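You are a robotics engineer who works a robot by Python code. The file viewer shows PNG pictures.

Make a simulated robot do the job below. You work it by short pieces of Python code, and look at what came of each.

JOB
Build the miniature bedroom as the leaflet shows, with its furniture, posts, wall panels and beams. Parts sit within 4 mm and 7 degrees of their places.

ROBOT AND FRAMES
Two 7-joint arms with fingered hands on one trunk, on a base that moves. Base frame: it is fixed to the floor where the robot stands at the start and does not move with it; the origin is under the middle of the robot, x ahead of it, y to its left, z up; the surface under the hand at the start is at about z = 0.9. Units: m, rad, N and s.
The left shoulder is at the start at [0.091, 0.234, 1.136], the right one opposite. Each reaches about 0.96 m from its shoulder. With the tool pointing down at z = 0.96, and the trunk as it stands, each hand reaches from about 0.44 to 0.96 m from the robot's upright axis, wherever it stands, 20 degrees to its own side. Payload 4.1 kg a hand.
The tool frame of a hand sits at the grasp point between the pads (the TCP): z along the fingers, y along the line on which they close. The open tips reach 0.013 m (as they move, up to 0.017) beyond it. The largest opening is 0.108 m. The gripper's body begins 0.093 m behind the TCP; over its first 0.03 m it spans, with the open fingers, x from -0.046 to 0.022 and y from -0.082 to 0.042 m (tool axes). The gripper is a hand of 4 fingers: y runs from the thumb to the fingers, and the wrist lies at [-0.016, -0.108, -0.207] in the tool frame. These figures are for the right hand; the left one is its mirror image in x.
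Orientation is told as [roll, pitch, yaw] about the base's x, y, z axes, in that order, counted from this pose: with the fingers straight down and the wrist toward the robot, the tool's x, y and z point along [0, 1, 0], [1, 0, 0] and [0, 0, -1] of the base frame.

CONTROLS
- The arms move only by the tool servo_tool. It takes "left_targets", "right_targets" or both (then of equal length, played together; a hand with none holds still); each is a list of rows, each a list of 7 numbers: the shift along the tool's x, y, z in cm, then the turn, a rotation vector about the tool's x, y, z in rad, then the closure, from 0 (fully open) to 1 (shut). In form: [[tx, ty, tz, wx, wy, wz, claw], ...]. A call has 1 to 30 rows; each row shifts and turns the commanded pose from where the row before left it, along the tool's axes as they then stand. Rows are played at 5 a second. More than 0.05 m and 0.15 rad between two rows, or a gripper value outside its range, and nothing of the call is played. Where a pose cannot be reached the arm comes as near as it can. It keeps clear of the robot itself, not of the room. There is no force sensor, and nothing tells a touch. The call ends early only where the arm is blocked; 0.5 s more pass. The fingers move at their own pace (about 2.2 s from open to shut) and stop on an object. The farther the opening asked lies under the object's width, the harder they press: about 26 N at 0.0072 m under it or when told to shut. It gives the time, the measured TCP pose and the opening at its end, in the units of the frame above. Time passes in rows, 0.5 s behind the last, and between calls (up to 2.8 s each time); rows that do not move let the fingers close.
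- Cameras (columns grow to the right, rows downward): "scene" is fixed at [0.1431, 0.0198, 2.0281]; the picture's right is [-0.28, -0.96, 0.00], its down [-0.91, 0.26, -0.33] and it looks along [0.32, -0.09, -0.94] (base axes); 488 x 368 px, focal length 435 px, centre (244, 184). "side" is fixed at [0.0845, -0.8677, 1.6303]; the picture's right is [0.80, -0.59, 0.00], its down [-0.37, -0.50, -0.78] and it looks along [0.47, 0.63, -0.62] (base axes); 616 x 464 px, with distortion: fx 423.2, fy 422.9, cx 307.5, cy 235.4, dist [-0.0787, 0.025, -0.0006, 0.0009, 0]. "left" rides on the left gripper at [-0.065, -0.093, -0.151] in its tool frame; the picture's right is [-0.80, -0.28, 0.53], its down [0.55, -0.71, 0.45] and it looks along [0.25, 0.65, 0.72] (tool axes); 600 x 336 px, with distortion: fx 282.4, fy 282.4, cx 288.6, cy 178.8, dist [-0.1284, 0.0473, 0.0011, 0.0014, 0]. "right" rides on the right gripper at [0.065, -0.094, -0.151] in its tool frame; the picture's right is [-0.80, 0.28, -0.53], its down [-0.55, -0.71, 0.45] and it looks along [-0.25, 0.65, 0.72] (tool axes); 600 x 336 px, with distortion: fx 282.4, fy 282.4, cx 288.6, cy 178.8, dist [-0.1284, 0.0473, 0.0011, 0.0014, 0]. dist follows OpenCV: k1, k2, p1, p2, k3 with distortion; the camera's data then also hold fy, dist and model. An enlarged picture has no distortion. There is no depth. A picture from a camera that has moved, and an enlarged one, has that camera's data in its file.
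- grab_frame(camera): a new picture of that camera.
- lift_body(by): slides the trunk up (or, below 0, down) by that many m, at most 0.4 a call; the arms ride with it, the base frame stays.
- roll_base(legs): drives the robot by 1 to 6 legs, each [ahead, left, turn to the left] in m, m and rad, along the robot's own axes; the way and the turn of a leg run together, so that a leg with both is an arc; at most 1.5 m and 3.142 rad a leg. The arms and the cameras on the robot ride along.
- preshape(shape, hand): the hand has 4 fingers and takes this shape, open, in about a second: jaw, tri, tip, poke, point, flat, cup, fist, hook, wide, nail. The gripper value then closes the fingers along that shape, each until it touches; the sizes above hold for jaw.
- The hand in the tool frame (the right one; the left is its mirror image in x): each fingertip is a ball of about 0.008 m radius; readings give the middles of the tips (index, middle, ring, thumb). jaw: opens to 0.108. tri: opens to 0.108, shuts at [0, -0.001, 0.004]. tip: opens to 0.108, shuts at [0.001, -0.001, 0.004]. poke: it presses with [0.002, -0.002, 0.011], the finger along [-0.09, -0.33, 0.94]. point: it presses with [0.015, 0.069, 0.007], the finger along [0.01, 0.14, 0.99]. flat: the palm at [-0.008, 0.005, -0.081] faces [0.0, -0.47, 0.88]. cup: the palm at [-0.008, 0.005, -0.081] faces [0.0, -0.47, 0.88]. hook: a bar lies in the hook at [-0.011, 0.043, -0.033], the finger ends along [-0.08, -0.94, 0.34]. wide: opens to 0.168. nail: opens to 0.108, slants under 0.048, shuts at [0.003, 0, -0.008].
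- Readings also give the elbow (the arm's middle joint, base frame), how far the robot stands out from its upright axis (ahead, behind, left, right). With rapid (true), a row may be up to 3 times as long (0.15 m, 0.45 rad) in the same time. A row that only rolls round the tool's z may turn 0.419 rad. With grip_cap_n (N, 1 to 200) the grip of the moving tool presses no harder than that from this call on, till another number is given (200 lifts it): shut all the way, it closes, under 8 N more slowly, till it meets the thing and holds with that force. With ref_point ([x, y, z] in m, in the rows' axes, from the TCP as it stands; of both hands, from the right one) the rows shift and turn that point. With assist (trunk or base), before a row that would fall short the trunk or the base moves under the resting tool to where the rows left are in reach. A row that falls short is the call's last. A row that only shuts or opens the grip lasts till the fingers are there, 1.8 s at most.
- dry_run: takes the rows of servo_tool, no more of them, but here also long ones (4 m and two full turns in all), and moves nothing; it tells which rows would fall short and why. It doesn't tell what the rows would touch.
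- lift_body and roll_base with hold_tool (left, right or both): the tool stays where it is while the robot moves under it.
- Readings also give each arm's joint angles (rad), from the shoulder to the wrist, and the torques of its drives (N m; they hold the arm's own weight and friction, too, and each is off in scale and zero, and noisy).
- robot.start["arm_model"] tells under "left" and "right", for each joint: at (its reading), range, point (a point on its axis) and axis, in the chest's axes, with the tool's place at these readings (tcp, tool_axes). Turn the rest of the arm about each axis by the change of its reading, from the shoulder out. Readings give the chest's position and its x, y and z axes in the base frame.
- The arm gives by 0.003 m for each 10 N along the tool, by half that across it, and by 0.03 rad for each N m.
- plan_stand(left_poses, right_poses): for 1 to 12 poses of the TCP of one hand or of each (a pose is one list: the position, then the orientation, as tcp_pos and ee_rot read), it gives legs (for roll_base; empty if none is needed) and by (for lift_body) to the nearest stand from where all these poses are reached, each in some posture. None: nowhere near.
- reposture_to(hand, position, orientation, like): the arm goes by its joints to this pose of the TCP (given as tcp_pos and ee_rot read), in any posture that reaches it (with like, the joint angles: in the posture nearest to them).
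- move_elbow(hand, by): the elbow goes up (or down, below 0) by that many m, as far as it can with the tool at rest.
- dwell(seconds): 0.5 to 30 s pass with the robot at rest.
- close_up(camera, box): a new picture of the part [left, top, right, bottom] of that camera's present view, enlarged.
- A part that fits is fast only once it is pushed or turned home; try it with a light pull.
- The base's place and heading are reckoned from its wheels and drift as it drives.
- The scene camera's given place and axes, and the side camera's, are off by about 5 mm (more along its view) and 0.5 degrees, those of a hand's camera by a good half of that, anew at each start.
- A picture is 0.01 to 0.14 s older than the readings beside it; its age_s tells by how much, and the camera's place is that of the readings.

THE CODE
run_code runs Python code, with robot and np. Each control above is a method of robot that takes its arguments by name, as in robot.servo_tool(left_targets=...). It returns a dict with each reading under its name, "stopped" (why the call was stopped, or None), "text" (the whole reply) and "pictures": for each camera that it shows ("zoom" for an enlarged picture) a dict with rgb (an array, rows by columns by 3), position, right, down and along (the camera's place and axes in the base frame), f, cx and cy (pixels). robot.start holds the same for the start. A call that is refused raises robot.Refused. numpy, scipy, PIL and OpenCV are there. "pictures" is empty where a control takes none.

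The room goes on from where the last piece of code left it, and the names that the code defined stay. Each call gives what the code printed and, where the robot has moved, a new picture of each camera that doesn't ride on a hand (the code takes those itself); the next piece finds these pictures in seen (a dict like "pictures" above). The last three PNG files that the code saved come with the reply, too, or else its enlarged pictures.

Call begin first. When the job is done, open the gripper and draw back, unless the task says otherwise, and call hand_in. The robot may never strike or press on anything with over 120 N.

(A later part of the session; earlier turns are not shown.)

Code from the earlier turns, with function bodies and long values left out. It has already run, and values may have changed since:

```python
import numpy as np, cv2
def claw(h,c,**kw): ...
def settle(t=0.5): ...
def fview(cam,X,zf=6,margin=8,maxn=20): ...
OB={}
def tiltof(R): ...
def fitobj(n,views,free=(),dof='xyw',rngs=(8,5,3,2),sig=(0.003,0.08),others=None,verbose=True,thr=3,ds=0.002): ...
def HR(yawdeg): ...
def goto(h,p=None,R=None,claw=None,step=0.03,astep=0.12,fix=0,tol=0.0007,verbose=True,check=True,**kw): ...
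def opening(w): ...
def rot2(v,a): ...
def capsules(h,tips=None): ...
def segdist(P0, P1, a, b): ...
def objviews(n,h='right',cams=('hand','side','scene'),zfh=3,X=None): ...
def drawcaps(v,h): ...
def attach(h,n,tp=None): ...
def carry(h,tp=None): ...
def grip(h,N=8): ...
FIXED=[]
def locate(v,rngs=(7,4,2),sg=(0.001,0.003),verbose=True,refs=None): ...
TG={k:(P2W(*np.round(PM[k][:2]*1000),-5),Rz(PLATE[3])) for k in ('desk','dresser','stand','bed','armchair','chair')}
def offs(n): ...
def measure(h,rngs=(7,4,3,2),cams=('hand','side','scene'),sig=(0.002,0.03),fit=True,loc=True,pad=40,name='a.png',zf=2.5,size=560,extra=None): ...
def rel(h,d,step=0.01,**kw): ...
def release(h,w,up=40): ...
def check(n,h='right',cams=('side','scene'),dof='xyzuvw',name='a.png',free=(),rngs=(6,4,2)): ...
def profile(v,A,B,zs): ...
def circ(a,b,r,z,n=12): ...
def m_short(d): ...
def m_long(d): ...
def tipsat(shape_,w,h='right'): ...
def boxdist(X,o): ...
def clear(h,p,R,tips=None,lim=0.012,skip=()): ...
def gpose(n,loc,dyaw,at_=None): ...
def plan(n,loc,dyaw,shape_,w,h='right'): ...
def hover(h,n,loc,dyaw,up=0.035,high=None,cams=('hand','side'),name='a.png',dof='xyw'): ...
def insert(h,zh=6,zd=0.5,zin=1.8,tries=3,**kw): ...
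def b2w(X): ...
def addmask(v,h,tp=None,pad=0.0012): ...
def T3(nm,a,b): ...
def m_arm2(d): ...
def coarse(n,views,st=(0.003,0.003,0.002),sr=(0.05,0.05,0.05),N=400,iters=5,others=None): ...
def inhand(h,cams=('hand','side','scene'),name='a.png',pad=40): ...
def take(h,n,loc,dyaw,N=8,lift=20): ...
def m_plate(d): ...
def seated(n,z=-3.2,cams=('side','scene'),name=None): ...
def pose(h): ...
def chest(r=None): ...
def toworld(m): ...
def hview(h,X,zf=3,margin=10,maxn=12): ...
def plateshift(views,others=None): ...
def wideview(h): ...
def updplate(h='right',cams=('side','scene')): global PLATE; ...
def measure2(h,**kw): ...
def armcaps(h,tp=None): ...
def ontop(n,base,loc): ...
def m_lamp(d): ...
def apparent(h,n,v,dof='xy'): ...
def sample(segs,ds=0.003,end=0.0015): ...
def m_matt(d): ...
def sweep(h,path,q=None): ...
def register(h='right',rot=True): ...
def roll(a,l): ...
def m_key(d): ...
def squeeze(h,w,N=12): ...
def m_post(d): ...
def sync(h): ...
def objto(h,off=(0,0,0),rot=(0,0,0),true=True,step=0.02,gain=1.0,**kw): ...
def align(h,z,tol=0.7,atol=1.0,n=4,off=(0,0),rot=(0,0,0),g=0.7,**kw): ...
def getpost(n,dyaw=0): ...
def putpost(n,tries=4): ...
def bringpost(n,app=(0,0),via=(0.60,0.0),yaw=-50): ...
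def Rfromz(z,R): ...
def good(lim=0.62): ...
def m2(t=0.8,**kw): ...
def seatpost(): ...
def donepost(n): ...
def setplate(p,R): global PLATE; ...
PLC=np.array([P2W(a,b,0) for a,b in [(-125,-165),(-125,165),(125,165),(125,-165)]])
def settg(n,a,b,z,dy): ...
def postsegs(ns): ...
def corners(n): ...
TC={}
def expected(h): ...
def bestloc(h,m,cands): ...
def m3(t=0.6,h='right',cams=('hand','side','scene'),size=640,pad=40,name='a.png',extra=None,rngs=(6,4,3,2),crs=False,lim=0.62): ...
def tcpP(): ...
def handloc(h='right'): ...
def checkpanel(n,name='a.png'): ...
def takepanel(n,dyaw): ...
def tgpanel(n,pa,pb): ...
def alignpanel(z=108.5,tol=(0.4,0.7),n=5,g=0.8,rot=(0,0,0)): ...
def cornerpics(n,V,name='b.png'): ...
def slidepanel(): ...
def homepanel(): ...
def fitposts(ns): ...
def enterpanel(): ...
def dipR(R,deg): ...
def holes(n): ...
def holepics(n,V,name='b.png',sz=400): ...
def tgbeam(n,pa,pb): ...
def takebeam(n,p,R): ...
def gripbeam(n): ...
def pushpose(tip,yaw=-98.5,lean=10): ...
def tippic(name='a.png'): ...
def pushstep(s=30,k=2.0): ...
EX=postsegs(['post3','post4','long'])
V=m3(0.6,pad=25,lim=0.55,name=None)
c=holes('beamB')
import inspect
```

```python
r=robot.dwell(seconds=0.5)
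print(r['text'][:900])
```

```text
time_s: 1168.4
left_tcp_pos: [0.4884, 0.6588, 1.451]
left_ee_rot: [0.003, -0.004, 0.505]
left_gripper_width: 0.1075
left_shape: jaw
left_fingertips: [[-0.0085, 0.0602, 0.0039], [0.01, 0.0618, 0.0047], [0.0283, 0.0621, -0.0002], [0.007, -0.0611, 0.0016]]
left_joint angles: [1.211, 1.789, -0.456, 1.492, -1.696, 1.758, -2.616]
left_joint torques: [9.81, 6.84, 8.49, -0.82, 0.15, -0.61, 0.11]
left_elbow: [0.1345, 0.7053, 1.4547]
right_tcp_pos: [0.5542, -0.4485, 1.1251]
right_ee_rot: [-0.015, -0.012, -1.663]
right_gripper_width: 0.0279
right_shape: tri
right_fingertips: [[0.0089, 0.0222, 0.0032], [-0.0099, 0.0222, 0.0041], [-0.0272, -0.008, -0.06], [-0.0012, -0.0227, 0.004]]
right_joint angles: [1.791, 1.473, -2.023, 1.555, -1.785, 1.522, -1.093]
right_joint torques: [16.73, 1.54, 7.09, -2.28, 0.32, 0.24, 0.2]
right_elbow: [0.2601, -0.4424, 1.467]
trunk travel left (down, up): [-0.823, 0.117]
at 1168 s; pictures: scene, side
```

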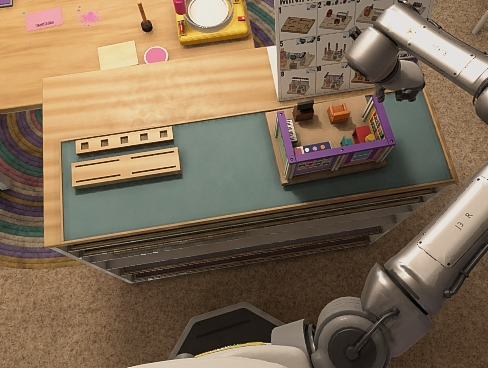

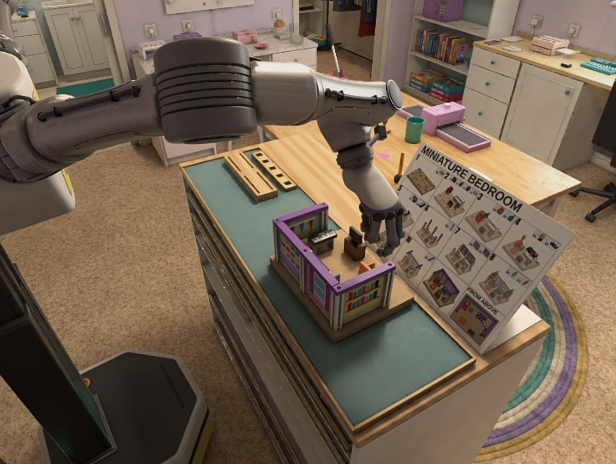

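```python
goto('right',[0.554,-0.43,1.15],HR(-97))
goto('right',[0.56,-0.1,1.15],HR(-97))
goto('right',[0.62,0.15,1.14],HR(-97))
claw('right',0)
settle(0.6)
updplate()
V=objviews('beamB',cams=('side','scene'))
fitobj('beamB',V)
print(offs('beamB'))
holes('beamB')
```

```text
right [ 0.5532 -0.4309  1.1497] yaw -97.0 err [-0.8 -0.9 -0.3][-0.07 -0.11 -0.01] w 0.0279 q [ 1.83  1.47 -2.    1.59 -1.76  1.59 -1.05]
right [ 0.5609 -0.1     1.1513] yaw -97.0 err [ 0.9 -0.   1.3][-0.07 -0.11 -0.01] w 0.0278 q [ 1.88  0.85 -1.85  1.64 -1.43  1.78 -0.43]
right [0.6204 0.1529 1.1363] yaw -97.0 err [ 0.4  2.9 -3.7][-0.06  0.01 -0.01] w 0.0278 q [ 1.92  0.16 -1.9   0.84 -1.22  1.85 -0.56]
plate [ 0.57   -0.3323  0.9323] P [0.05 0.   0.  ] yaw -5.52 rel 0.01 tilt [0. 0.] {} [(47, 51), (85, 86)]
beamB [ 0.5302 -0.4549  1.0377] P [ -27.78 -125.83  105.41] yaw -5.39 rel 0.14 tilt [-0.01 -0.49] {} [(166, 196), (148, 193)]
(array([-0.1534, -0.5195,  0.5121]), array([ 0.4884, -0.0062,  0.1511]))
   hole [  35. -125.] err [-0.15 -0.35  0.52]
   hole [ -90. -125.] err [-0.15 -0.68  0.5 ]
at 1178 s; pictures: scene, side, 4822_zoom.png, 4824_zoom.png, 4825_zoom.png
```

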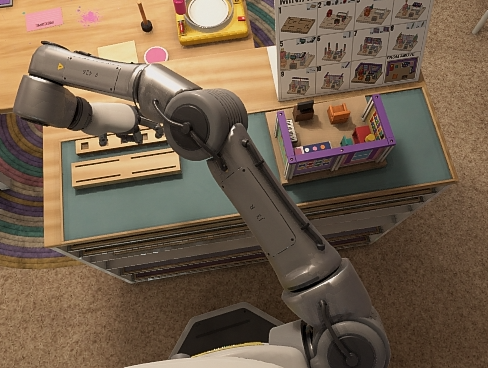

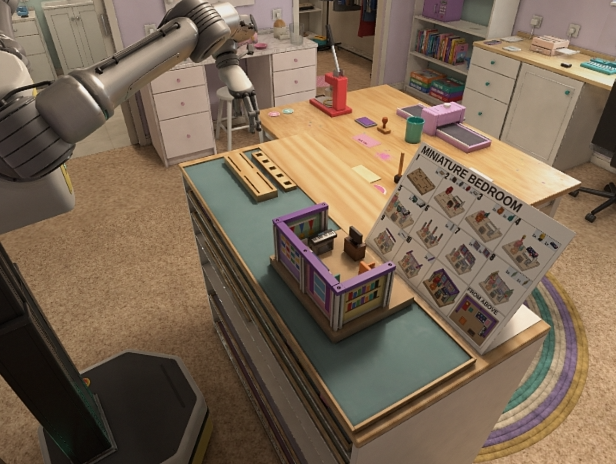

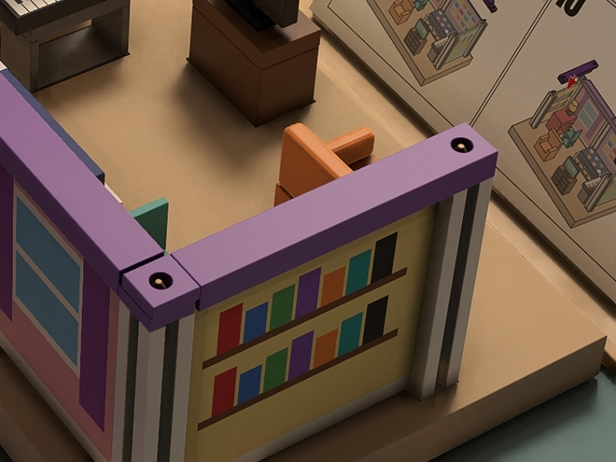

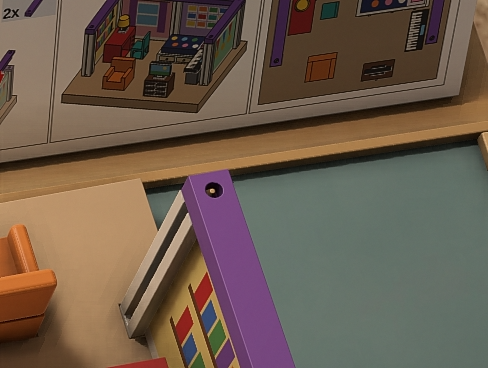

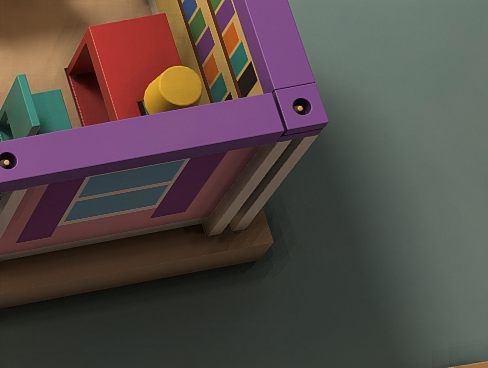

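```python
if 'beamB' not in FIXED: FIXED.append('beamB')
print(FIXED)
VV=[addmask(fview(c,np.r_[PLC,PLC+[0,0,0.12]],5,maxn=30),'right') for c in ('side','scene')]
import copy
BK=copy.deepcopy(OB)
for n in FIXED:
    if n not in TG: 
        print('no target',n); continue
    try:
        fitobj(n,VV,rngs=(5,3,2))
        d,w=offs(n)
        print('   ==>',n,np.round(d,1),np.round(w,1))
    except Exception as e:
        print(n,'ERR',repr(e))
```

```text
['desk', 'dresser', 'stand', 'bed', 'armchair', 'chair', 'lamp', 'matt', 'tv', 'key', 'post0', 'post1', 'post2', 'post3', 'post4', 'pink', 'purple', 'yellow', 'green', 'long', 'beamA', 'beamB']
desk [ 0.5232 -0.4221  0.9292] P [-37.93 -93.87  -3.08] yaw -5.8 rel -0.28 tilt [0.17 0.01] {} [(0, 0), (77, 80)]
   ==> desk [0.1 0.1 0.4] [-0.   0.2 -0.3]
dresser [ 0.6515 -0.2957  0.929 ] P [77.64 44.28 -3.26] yaw -6.06 rel -0.54 tilt [0.15 0.2 ] {} [(110, 117), (116, 123)]
   ==> dresser [-0.4 -0.7  0.2] [-0.2  0.2 -0.5]
stand [ 0.5977 -0.2366  0.9287] P [18.39 97.95 -3.6 ] yaw -6.07 rel -0.55 tilt [-0.93  0.04] {} [(63, 68), (4, 4)]
   ==> stand [ 0.4 -0.1 -0.1] [-0.  -0.9 -0.5]
bed [ 0.5275 -0.2758  0.9292] P [-47.69  52.11  -3.11] yaw -5.41 rel 0.11 tilt [-0.07 -0.  ] {} [(28, 34), (47, 48)]
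   ==> bed [0.3 0.1 0.4] [ 0.  -0.1  0.1]
armchair [ 0.6225 -0.3885  0.9285] P [ 57.67 -50.88  -3.86] yaw -6.03 rel -0.51 tilt [1.12 0.21] {} [(56, 88), (195, 230)]
   ==> armchair [-0.3 -0.9 -0.4] [-0.2  1.1 -0.5]
chair [ 0.5277 -0.3782  0.9295] P [-37.63 -49.73  -2.85] yaw -5.9 rel -0.38 tilt [-0.44  0.6 ] {} [(30, 30), (76, 83)]
   ==> chair [0.4 0.3 0.6] [-0.6 -0.4 -0.4]
lamp [ 0.5068 -0.4225  0.973 ] P [-54.24 -95.92  40.68] yaw 82.53 rel 88.05 tilt [-0.12 -0.17] {} [(0, 0), (34, 40)]
   ==> lamp [0.8 0.1 0.2] [ 0.2 -0.1 -2.7]
matt [ 0.527  -0.2772  0.9471] P [-48.1   50.69  14.76] yaw -5.64 rel -0.12 tilt [0.18 0.18] {} [(47, 50), (109, 110)]
   ==> matt [0.3 0.1 0.9] [-0.2  0.2 -0.3]
tv [ 0.6511 -0.2961  0.9689] P [77.24 43.84 36.63] yaw -5.8 rel -0.28 tilt [0.82 0.57] {} [(97, 115), (100, 116)]
   ==> tv [-0.2 -0.5  0. ] [-0.6  0.8 -0.2]
key [ 0.5984 -0.236   0.9649] P [19.07 98.61 32.59] yaw -5.26 rel 0.26 tilt [-0.1   0.76] {} [(162, 205), (90, 106)]
   ==> key [0.7 0.4 1. ] [-0.8 -0.1  0.1]
post0 [ 0.617  -0.2113  0.914 ] P [ 35.14 124.91 -18.34] yaw -5.81 rel -0.28 tilt [0.02 0.02] {} [(120, 122), (183, 199)]
   ==> post0 [ 0.1 -0.1 -0. ] [-0.   0.  -0.3]
post1 [ 0.4921 -0.1991  0.9139] P [-90.28 125.08 -18.39] yaw -5.87 rel -0.35 tilt [-0.03  0.02] {} [(176, 184), (291, 303)]
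   ==> post1 [-0.3  0.1 -0.1] [-0.  -0.  -0.4]
post2 [ 0.4801 -0.3235  0.914 ] P [-90.34   0.05 -18.27] yaw -95.34 rel -89.82 tilt [-0.03  0.  ] {} [(169, 187), (202, 205)]
   ==> post2 [-0.3  0.   0. ] [-0.  -0.   0.2]
post3 [ 0.5929 -0.4604  0.914 ] P [  35.14 -125.28  -18.29] yaw -95.28 rel -89.76 tilt [-0.01  0.02] {} [(197, 199), (177, 189)]
   ==> post3 [ 0.1 -0.3  0. ] [-0.  -0.   0.2]
post4 [ 0.4679 -0.4483  0.9141] P [ -90.39 -125.27  -18.18] yaw -95.48 rel -89.96 tilt [-0.01  0.01] {} [(301, 302), (188, 193)]
   ==> post4 [-0.4 -0.3  0.1] [-0. -0.  0.]
pink [ 0.4736 -0.3859  0.9323] P [-90.74 -62.61  -0.01] yaw 174.39 rel 179.91 tilt [0.02 0.13] {} [(35, 35), (36, 36)]
   ==> pink [-0.7 -0.1 -0. ] [-0.1  0.  -0.1]
purple [ 0.4859 -0.2616  0.9323] P [-90.5   62.22   0.  ] yaw -5.5 rel 0.03 tilt [-0.05  0.19] {} [(33, 34), (37, 37)]
   ==> purple [-0.5 -0.2  0. ] [-0.2 -0.1  0.2]
yellow [ 0.5307 -0.454   0.9323] P [ -27.42 -124.89   -0.  ] yaw -95.54 rel -90.01 tilt [ 0.04 -0.06] {} [(36, 36), (0, 5)]
   ==> yellow [-0.   0.4 -0. ] [ 0.1  0.  -0.1]
green [ 0.5547 -0.2049  0.9323] P [-27.41 125.31  -0.03] yaw -95.56 rel -90.04 tilt [-0.06  0.11] {} [(3, 3), (33, 33)]
   ==> green [ 0.   0.2 -0. ] [-0.1 -0.1  0. ]
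long [ 0.4804 -0.3238  1.0372] P [-89.93  -0.18 104.91] yaw -5.69 rel -0.17 tilt [-0.  0.] {} [(169, 183), (165, 184)]
   ==> long [ 0.4 -0.2 -0. ] [-0.  -0.  -0.1]
beamA [ 0.5547 -0.2051  1.0372] P [-27.46 125.09 104.86] yaw -6.15 rel -0.63 tilt [-0.11  0.19] {} [(161, 189), (181, 199)]
   ==> beamA [ 0.   0.1 -0. ] [-0.2 -0.1 -0.5]
beamB [ 0.5302 -0.4548  1.0377] P [ -27.77 -125.81  105.41] yaw -5.38 rel 0.15 tilt [-0.01 -0.49] {} [(186, 197), (137, 192)]
   ==> beamB [-0.1 -0.5  0.5] [ 0.5 -0.   0.2]
at 1178 s; pictures: 4834_zoom.png, 4835_zoom.png, 4836_zoom.png
```

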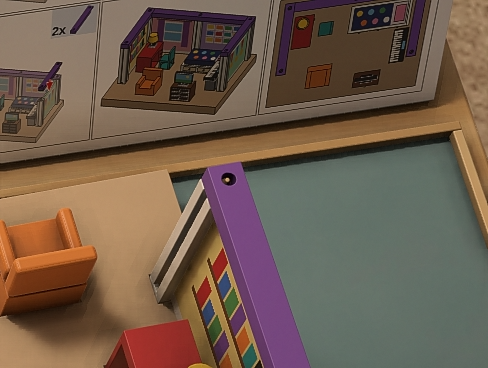

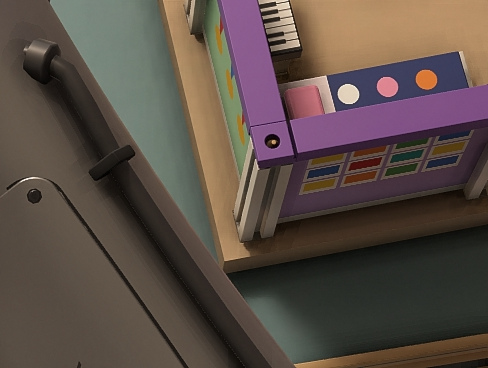

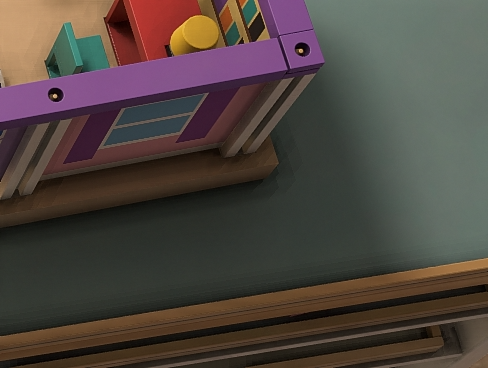

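```python
from PIL import Image
def zz(cam,box,name,sc=1.6):
    r=robot.close_up(camera=cam,box=box)
    im=Image.fromarray(r['pictures']['zoom']['rgb'])
    im=im.resize((int(im.width*sc),int(im.height*sc)),Image.LANCZOS); im.save(name); return im
a=zz('scene',[265,85,405,190],'f1.png',2)
b=zz('scene',[345,40,425,100],'f2.png',2)
c=zz('side',[240,190,440,345],'f3.png',1.6)
```

```text
at 1178 s; pictures: f1.png, f2.png, f3.png
```

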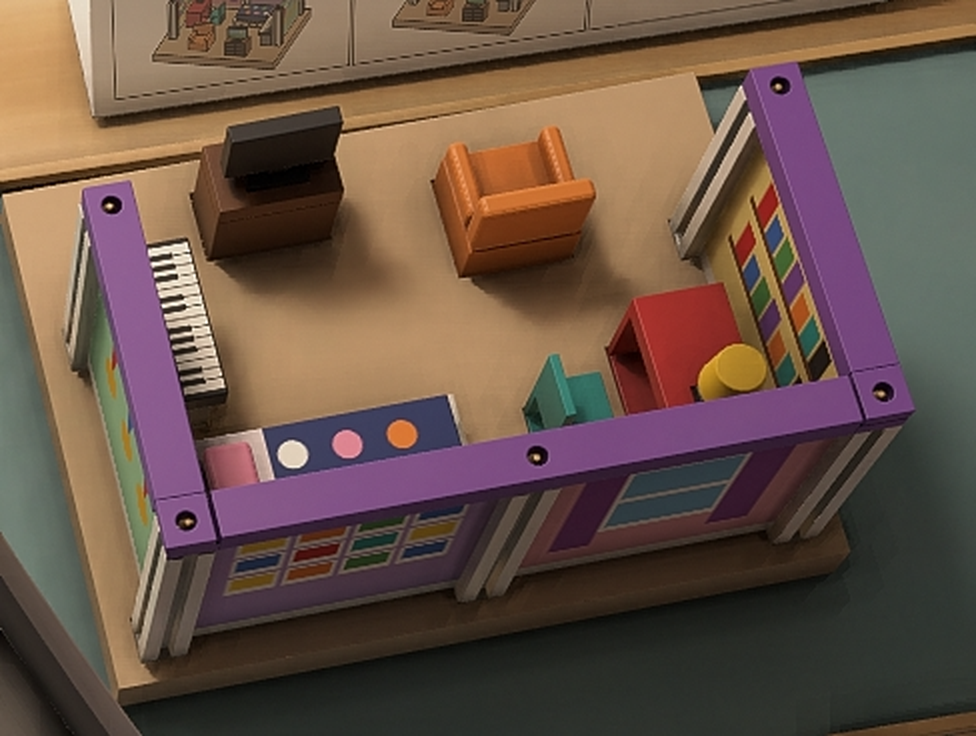

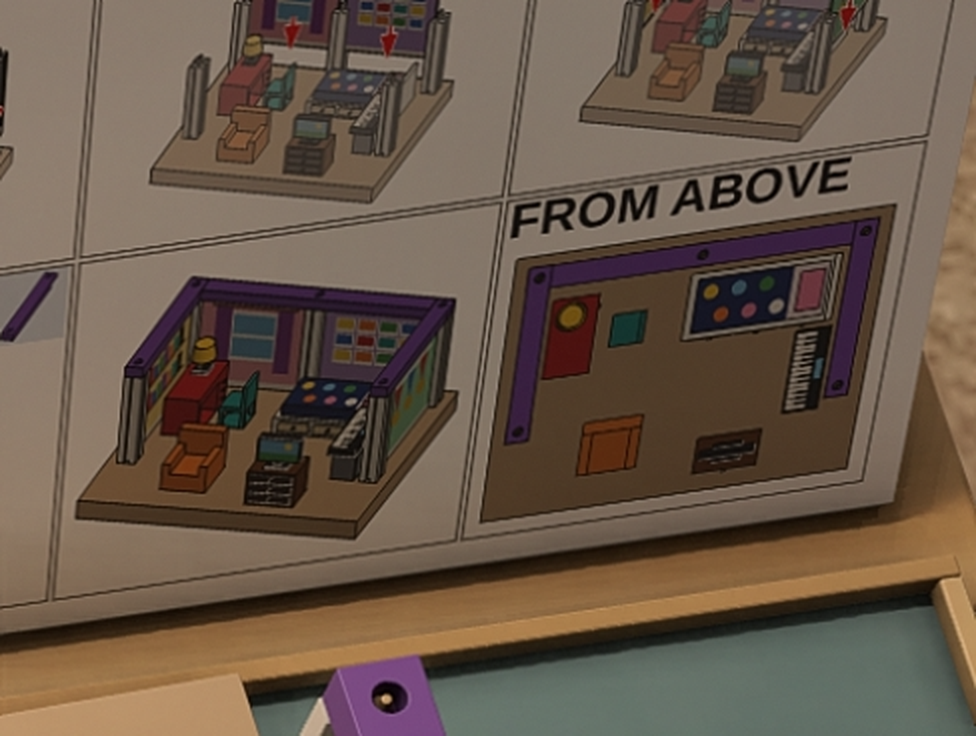

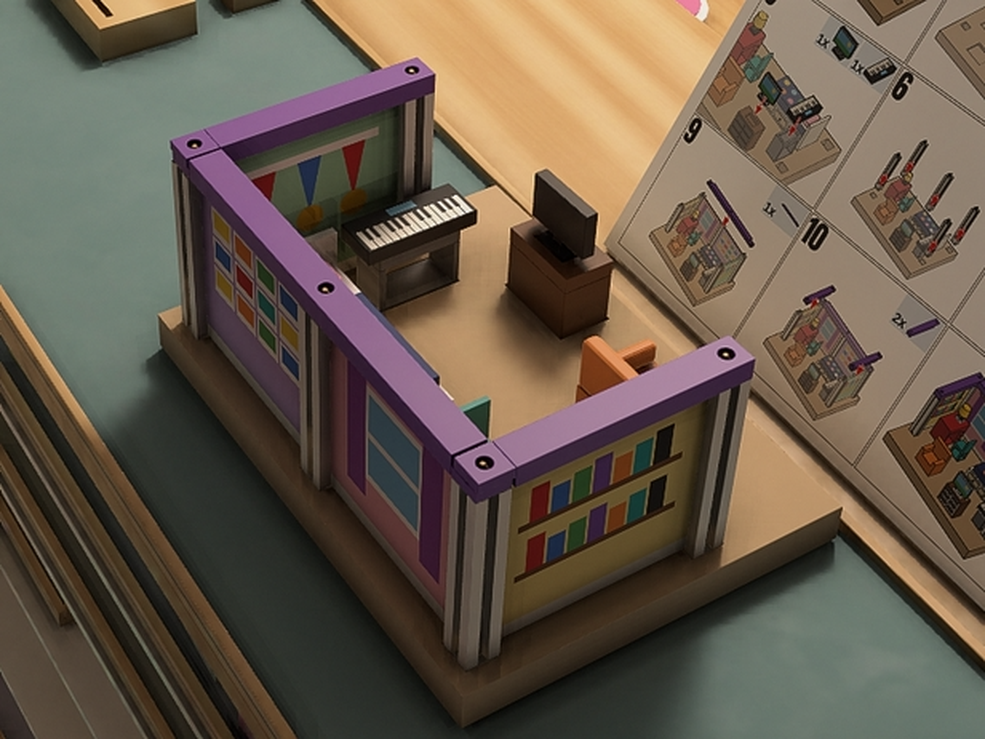

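```python
goto('right',[0.58,0.10,1.22],HR(-97))
r=robot.dwell(seconds=3)
print({k:r[k] for k in ('right_tcp_pos','right_gripper_width','left_tcp_pos','left_gripper_width')})
c=zz('side',[240,190,440,345],'f3.png',1.6)
```

```text
right [0.5813 0.1005 1.2198] yaw -97.0 err [ 1.3  0.5 -0.2][ 0.04 -0.12 -0.01] w 0.1053 q [ 2.13  0.38 -1.98  1.18 -1.06  1.81 -0.51]
{'right_tcp_pos': [0.5798, 0.1061, 1.2196], 'right_gripper_width': 0.1053, 'left_tcp_pos': [0.4903, 0.6615, 1.4505], 'left_gripper_width': 0.1075}
at 1182 s; pictures: scene, side, f3.png
```

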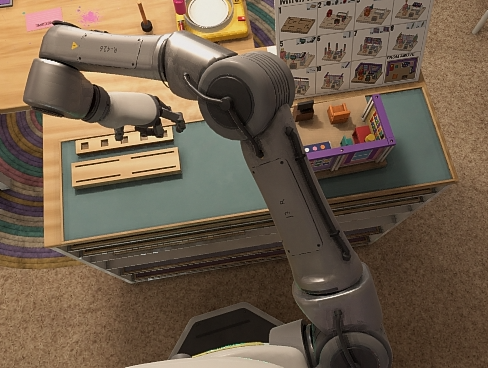

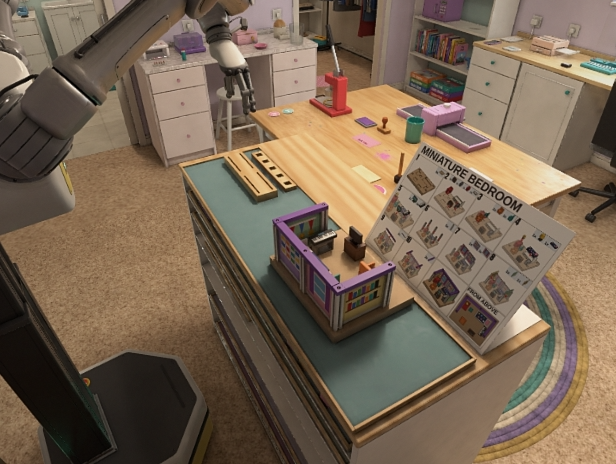

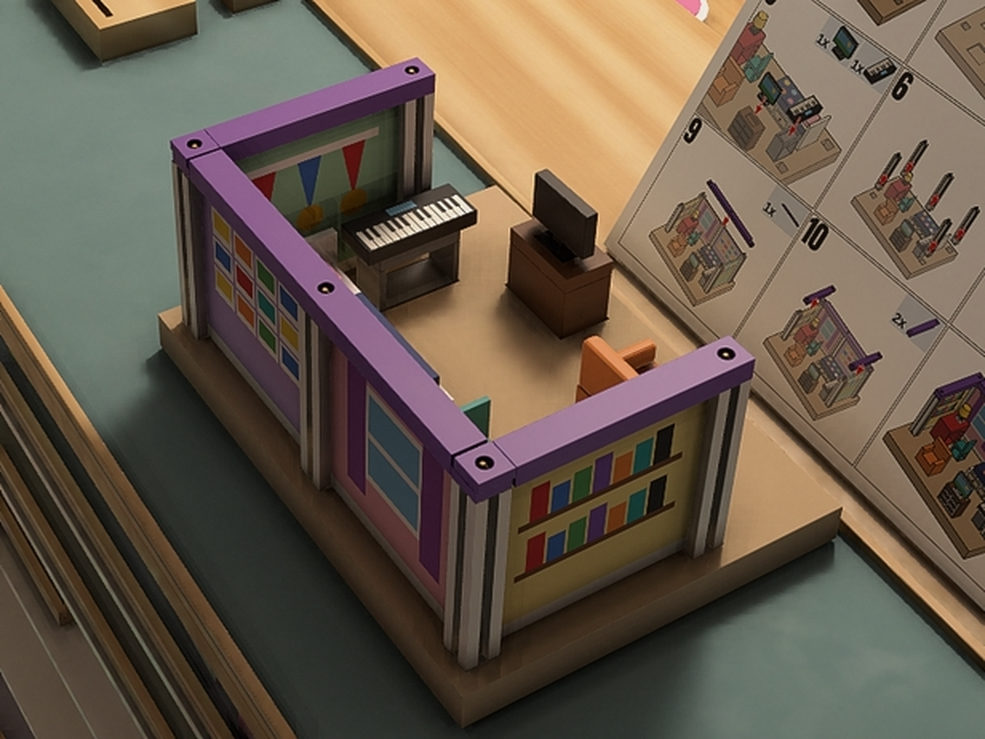

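Request:
hand_in()

```text
Handed in.
```

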